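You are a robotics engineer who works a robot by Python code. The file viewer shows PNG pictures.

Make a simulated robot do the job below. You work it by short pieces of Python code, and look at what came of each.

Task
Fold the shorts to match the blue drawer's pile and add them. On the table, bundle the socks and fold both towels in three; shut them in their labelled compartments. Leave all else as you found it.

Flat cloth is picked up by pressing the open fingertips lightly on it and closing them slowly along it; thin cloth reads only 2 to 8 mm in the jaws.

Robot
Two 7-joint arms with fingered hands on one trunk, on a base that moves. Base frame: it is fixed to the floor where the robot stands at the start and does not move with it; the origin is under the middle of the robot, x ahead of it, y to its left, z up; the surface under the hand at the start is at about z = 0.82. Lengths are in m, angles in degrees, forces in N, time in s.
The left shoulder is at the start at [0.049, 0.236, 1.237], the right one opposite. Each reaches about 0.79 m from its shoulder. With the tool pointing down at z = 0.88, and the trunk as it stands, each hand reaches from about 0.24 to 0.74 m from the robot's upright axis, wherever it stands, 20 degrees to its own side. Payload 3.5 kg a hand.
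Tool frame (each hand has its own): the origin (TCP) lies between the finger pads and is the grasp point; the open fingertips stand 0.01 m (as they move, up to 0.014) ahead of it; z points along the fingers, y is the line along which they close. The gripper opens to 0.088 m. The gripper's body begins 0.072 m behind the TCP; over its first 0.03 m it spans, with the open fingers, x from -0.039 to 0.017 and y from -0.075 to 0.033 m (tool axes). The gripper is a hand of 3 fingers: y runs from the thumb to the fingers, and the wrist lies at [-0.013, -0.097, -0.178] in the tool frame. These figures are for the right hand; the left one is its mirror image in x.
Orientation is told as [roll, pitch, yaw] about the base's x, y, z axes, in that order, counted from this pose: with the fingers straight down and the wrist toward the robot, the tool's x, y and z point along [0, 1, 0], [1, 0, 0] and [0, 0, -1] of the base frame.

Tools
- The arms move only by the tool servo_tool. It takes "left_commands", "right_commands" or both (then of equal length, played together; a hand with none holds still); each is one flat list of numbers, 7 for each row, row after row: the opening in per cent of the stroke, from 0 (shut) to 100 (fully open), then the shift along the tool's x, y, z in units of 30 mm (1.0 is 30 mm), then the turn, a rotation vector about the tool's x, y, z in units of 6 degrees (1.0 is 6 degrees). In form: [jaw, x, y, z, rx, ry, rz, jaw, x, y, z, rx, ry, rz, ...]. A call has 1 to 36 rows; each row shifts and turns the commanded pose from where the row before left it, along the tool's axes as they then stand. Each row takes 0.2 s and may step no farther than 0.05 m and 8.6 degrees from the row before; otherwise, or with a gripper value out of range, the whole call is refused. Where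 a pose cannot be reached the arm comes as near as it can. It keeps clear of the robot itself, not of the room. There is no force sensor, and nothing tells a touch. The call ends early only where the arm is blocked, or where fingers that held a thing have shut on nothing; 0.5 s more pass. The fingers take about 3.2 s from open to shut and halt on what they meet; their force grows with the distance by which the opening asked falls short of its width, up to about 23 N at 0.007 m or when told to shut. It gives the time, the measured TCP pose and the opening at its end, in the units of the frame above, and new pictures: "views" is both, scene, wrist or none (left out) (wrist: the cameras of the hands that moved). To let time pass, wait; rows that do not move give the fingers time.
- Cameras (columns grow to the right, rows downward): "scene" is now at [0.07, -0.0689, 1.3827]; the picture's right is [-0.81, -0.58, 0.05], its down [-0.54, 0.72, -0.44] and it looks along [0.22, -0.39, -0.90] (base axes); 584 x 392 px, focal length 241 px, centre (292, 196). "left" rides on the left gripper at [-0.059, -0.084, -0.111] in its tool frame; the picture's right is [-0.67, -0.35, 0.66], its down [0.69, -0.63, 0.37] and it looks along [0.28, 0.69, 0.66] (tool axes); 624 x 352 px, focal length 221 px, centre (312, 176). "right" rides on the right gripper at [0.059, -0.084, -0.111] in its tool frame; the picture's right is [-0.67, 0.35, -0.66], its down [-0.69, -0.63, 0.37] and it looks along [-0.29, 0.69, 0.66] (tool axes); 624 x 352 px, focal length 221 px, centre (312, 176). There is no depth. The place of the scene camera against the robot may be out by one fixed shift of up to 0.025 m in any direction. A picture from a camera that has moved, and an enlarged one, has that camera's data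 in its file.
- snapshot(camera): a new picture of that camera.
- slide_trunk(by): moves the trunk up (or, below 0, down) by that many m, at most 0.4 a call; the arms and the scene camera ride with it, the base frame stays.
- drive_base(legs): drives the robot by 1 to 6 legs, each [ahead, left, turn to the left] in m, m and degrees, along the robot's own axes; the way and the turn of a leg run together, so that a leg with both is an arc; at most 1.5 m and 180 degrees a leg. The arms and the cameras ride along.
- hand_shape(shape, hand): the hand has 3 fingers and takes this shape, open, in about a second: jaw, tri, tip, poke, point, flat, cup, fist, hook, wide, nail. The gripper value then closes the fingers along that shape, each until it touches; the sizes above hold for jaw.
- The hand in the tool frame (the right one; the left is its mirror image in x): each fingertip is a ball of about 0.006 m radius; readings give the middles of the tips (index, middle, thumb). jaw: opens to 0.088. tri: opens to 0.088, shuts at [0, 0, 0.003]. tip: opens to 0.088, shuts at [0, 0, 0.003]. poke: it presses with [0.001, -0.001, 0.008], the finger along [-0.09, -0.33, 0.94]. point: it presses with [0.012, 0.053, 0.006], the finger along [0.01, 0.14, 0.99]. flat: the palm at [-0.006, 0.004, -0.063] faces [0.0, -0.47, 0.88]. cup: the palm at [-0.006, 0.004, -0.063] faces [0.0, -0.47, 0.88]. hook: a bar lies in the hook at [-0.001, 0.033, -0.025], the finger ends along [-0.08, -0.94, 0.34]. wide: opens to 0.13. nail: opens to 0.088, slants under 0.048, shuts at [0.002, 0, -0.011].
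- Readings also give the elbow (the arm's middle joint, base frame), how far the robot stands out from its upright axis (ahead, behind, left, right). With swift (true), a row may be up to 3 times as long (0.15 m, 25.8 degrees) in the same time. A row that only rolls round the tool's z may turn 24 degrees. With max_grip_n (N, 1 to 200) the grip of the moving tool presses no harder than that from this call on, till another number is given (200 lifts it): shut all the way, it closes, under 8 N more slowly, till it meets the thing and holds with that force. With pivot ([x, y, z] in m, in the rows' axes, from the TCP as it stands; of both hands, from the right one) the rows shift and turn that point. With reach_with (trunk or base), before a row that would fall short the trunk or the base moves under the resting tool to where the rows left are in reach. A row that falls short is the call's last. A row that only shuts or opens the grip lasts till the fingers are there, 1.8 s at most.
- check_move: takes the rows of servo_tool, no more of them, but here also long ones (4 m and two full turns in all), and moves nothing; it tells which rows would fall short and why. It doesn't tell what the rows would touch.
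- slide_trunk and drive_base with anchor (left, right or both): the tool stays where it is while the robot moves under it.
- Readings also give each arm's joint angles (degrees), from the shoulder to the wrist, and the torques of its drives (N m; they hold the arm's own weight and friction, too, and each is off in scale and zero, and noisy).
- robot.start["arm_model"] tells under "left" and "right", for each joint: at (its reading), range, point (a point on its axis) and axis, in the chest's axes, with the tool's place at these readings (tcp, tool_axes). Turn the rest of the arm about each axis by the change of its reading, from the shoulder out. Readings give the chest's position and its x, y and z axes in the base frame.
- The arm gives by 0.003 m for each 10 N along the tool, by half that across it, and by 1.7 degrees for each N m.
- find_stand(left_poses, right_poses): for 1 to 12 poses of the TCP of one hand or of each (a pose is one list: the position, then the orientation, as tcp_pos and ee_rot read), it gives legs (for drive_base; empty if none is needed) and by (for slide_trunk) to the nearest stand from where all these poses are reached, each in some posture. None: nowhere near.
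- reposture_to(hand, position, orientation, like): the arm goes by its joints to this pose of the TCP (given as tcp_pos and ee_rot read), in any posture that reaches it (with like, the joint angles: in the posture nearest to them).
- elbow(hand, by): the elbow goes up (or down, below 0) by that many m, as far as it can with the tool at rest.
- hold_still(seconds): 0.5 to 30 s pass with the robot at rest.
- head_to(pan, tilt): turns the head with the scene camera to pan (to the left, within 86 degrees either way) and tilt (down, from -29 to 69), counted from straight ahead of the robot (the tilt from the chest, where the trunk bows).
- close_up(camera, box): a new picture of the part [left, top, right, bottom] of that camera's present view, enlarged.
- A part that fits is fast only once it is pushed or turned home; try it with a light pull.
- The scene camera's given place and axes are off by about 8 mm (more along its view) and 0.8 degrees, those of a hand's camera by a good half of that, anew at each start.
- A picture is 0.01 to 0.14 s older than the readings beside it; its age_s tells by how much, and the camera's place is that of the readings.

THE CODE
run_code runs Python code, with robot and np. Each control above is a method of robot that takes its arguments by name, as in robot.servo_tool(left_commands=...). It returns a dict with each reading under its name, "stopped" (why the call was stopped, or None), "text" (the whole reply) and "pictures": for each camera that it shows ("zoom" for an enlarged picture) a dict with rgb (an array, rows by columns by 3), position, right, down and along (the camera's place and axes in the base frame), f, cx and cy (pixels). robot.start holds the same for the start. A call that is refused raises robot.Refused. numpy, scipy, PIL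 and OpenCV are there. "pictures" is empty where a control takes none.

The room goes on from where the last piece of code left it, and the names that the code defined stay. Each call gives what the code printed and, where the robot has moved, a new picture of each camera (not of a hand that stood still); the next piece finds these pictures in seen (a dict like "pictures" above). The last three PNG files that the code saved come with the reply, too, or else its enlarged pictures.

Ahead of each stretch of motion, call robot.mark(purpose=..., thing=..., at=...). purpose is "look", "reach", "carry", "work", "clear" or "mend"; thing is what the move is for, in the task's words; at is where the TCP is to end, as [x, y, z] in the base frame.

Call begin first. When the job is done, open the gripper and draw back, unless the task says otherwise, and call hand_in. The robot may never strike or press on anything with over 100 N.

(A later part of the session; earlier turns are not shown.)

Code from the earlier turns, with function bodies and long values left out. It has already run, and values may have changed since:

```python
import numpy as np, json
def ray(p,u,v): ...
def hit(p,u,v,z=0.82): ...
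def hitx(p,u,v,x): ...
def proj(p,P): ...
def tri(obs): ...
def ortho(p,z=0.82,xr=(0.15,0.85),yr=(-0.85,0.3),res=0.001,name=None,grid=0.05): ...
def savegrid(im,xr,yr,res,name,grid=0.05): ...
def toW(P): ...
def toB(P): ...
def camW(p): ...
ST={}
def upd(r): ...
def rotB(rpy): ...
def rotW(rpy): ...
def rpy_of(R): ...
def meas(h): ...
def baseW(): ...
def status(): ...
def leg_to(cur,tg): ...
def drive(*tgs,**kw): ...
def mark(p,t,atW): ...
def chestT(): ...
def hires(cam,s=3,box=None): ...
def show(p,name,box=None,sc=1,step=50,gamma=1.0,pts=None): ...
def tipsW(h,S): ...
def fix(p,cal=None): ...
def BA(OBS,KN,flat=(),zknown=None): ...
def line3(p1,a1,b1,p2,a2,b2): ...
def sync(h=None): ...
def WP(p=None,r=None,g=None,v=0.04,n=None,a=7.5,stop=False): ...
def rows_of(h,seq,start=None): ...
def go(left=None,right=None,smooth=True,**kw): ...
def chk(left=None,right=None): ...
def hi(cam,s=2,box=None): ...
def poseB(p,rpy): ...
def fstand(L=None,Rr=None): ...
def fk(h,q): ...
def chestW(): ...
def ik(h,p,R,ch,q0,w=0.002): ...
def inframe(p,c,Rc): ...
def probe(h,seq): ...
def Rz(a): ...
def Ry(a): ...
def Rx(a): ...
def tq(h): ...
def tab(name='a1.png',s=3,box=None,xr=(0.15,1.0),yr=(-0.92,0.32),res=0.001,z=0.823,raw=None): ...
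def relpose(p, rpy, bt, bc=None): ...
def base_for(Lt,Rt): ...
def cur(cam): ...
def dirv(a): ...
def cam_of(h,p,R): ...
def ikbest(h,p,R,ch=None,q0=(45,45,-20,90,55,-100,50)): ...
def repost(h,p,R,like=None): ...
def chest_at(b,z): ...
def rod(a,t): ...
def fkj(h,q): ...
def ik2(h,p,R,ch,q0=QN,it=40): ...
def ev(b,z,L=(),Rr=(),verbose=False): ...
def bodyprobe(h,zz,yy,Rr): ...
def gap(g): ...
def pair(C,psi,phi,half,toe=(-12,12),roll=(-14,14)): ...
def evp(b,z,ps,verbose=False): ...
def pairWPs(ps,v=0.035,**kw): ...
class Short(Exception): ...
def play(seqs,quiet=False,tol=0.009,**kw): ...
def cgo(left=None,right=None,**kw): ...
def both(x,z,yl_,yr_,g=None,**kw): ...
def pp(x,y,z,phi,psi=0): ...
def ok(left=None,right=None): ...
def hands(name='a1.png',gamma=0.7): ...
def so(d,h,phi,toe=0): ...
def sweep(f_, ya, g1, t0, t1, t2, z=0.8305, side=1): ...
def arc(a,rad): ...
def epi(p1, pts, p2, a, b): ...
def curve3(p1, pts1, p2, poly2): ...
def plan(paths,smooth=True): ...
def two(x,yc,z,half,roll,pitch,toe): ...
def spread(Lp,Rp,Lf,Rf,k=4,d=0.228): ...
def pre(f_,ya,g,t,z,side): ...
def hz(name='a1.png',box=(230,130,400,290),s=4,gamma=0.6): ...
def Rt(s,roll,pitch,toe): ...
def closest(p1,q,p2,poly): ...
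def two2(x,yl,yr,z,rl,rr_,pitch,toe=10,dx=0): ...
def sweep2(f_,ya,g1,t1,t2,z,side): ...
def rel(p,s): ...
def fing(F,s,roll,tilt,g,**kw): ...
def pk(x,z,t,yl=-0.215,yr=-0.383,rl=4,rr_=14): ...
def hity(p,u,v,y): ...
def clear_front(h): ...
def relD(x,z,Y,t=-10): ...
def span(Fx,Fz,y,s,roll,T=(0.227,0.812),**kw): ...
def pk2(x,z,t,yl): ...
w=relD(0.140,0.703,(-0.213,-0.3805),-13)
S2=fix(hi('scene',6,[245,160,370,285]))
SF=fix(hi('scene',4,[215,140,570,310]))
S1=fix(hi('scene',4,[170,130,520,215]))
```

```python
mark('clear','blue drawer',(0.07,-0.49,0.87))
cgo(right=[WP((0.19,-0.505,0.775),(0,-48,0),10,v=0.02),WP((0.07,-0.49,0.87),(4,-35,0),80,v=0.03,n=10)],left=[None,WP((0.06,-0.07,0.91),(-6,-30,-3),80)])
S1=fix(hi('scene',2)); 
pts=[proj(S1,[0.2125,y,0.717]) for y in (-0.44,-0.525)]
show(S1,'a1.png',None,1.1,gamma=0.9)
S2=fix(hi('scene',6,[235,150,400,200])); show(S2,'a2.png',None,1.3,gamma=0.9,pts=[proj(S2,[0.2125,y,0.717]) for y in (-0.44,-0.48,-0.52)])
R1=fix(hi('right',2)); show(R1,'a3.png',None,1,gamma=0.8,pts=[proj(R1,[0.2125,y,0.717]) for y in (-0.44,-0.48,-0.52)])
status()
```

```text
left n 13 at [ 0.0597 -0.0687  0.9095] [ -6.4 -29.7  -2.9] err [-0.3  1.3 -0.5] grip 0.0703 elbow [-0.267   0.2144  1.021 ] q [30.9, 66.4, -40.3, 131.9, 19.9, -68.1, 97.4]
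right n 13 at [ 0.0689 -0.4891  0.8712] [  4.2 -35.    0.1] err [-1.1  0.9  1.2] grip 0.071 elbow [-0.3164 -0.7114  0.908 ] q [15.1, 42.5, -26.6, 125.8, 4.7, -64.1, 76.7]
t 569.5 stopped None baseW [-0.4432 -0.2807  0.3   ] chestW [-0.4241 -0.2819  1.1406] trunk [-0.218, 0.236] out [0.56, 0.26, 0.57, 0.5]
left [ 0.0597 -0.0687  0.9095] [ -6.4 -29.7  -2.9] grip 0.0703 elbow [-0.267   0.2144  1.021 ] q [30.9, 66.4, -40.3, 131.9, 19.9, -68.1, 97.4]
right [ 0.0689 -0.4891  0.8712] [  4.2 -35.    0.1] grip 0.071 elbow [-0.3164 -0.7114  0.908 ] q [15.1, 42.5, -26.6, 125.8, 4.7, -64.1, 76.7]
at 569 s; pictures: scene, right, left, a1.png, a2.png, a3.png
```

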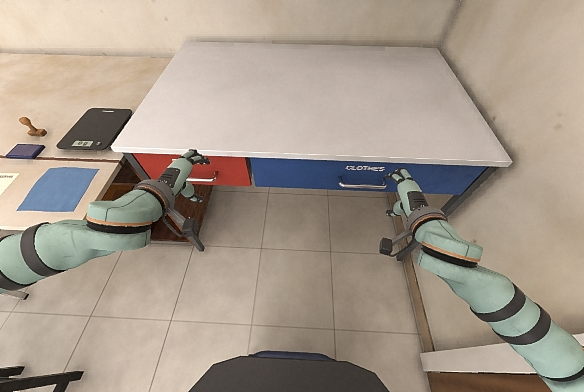

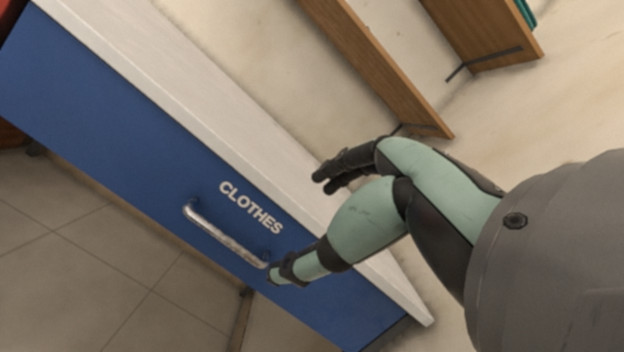

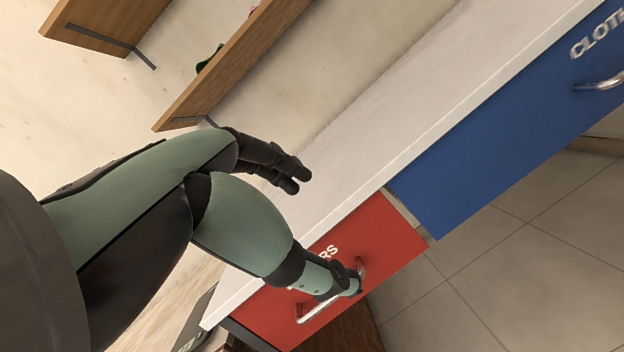

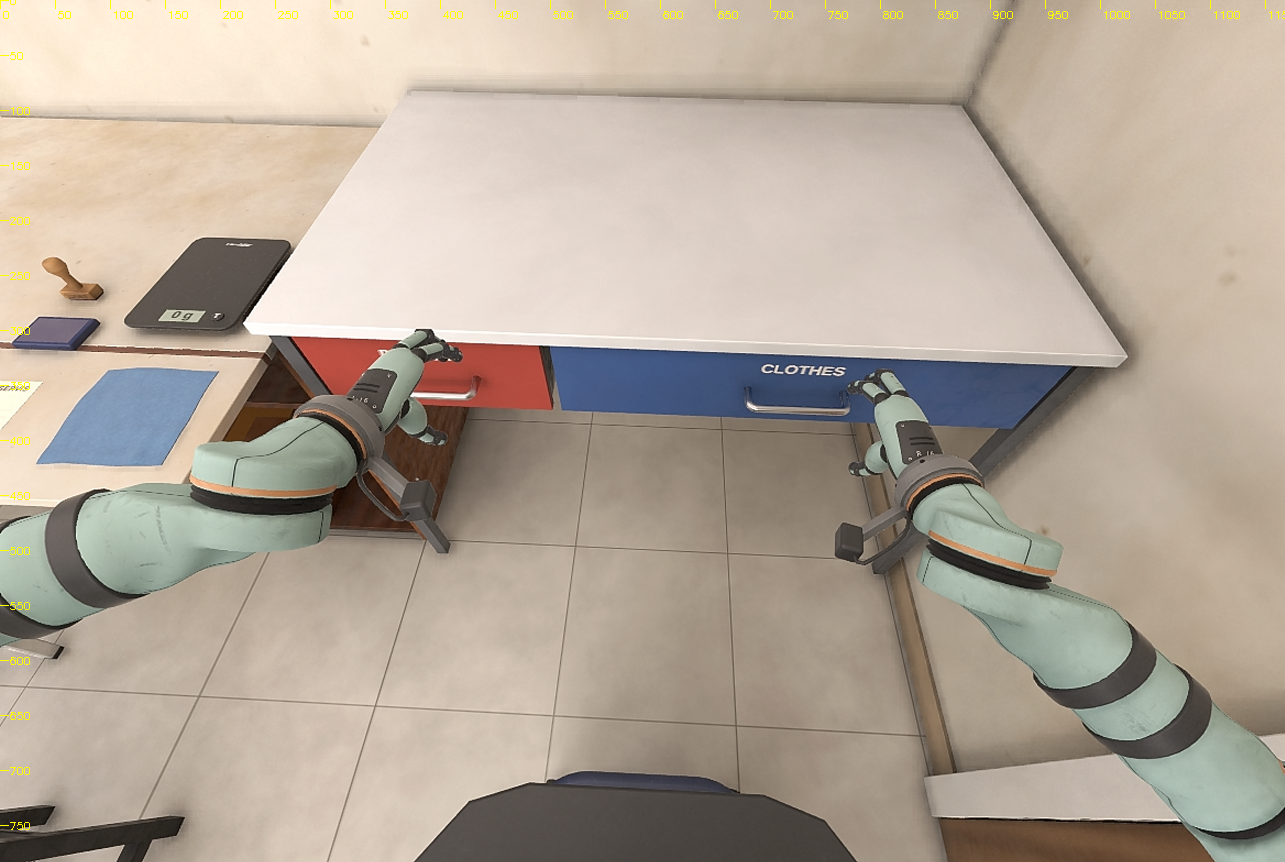

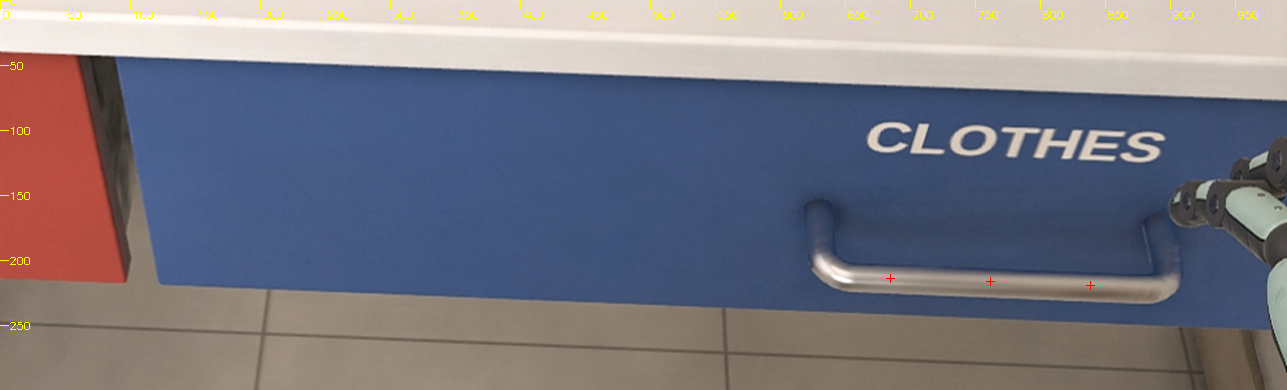

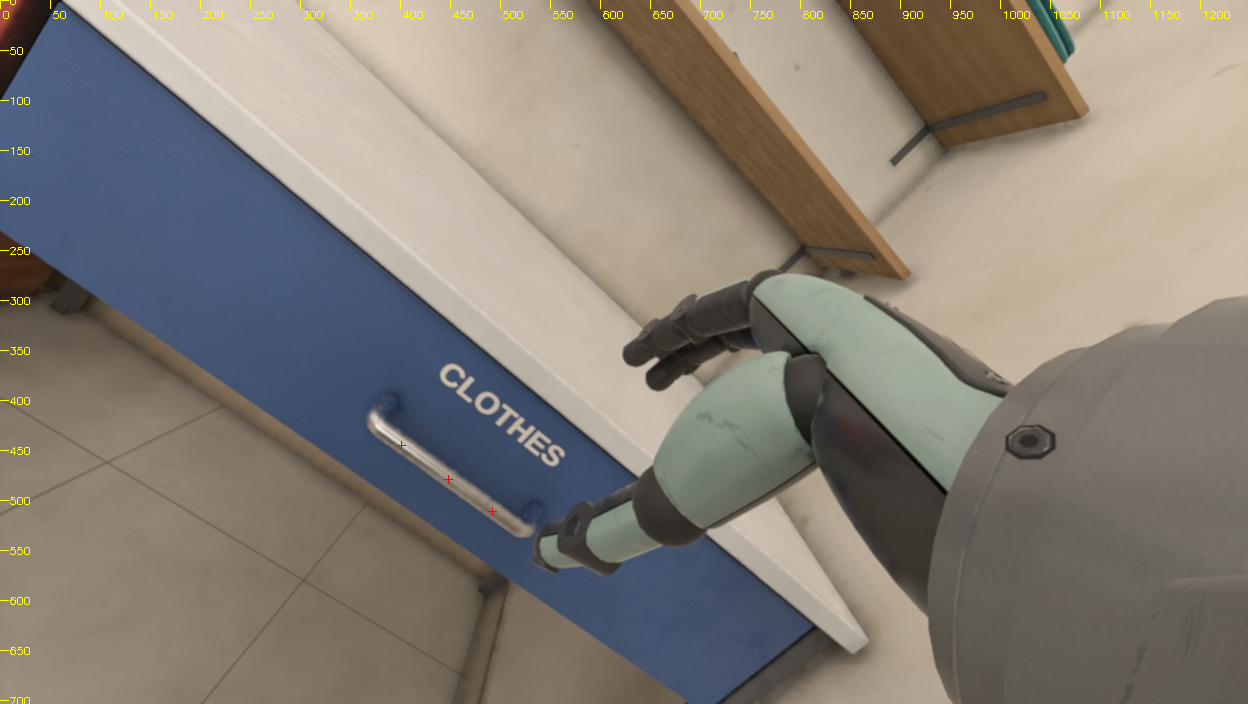

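Request:
hand_in()

```text
Handed in.
```

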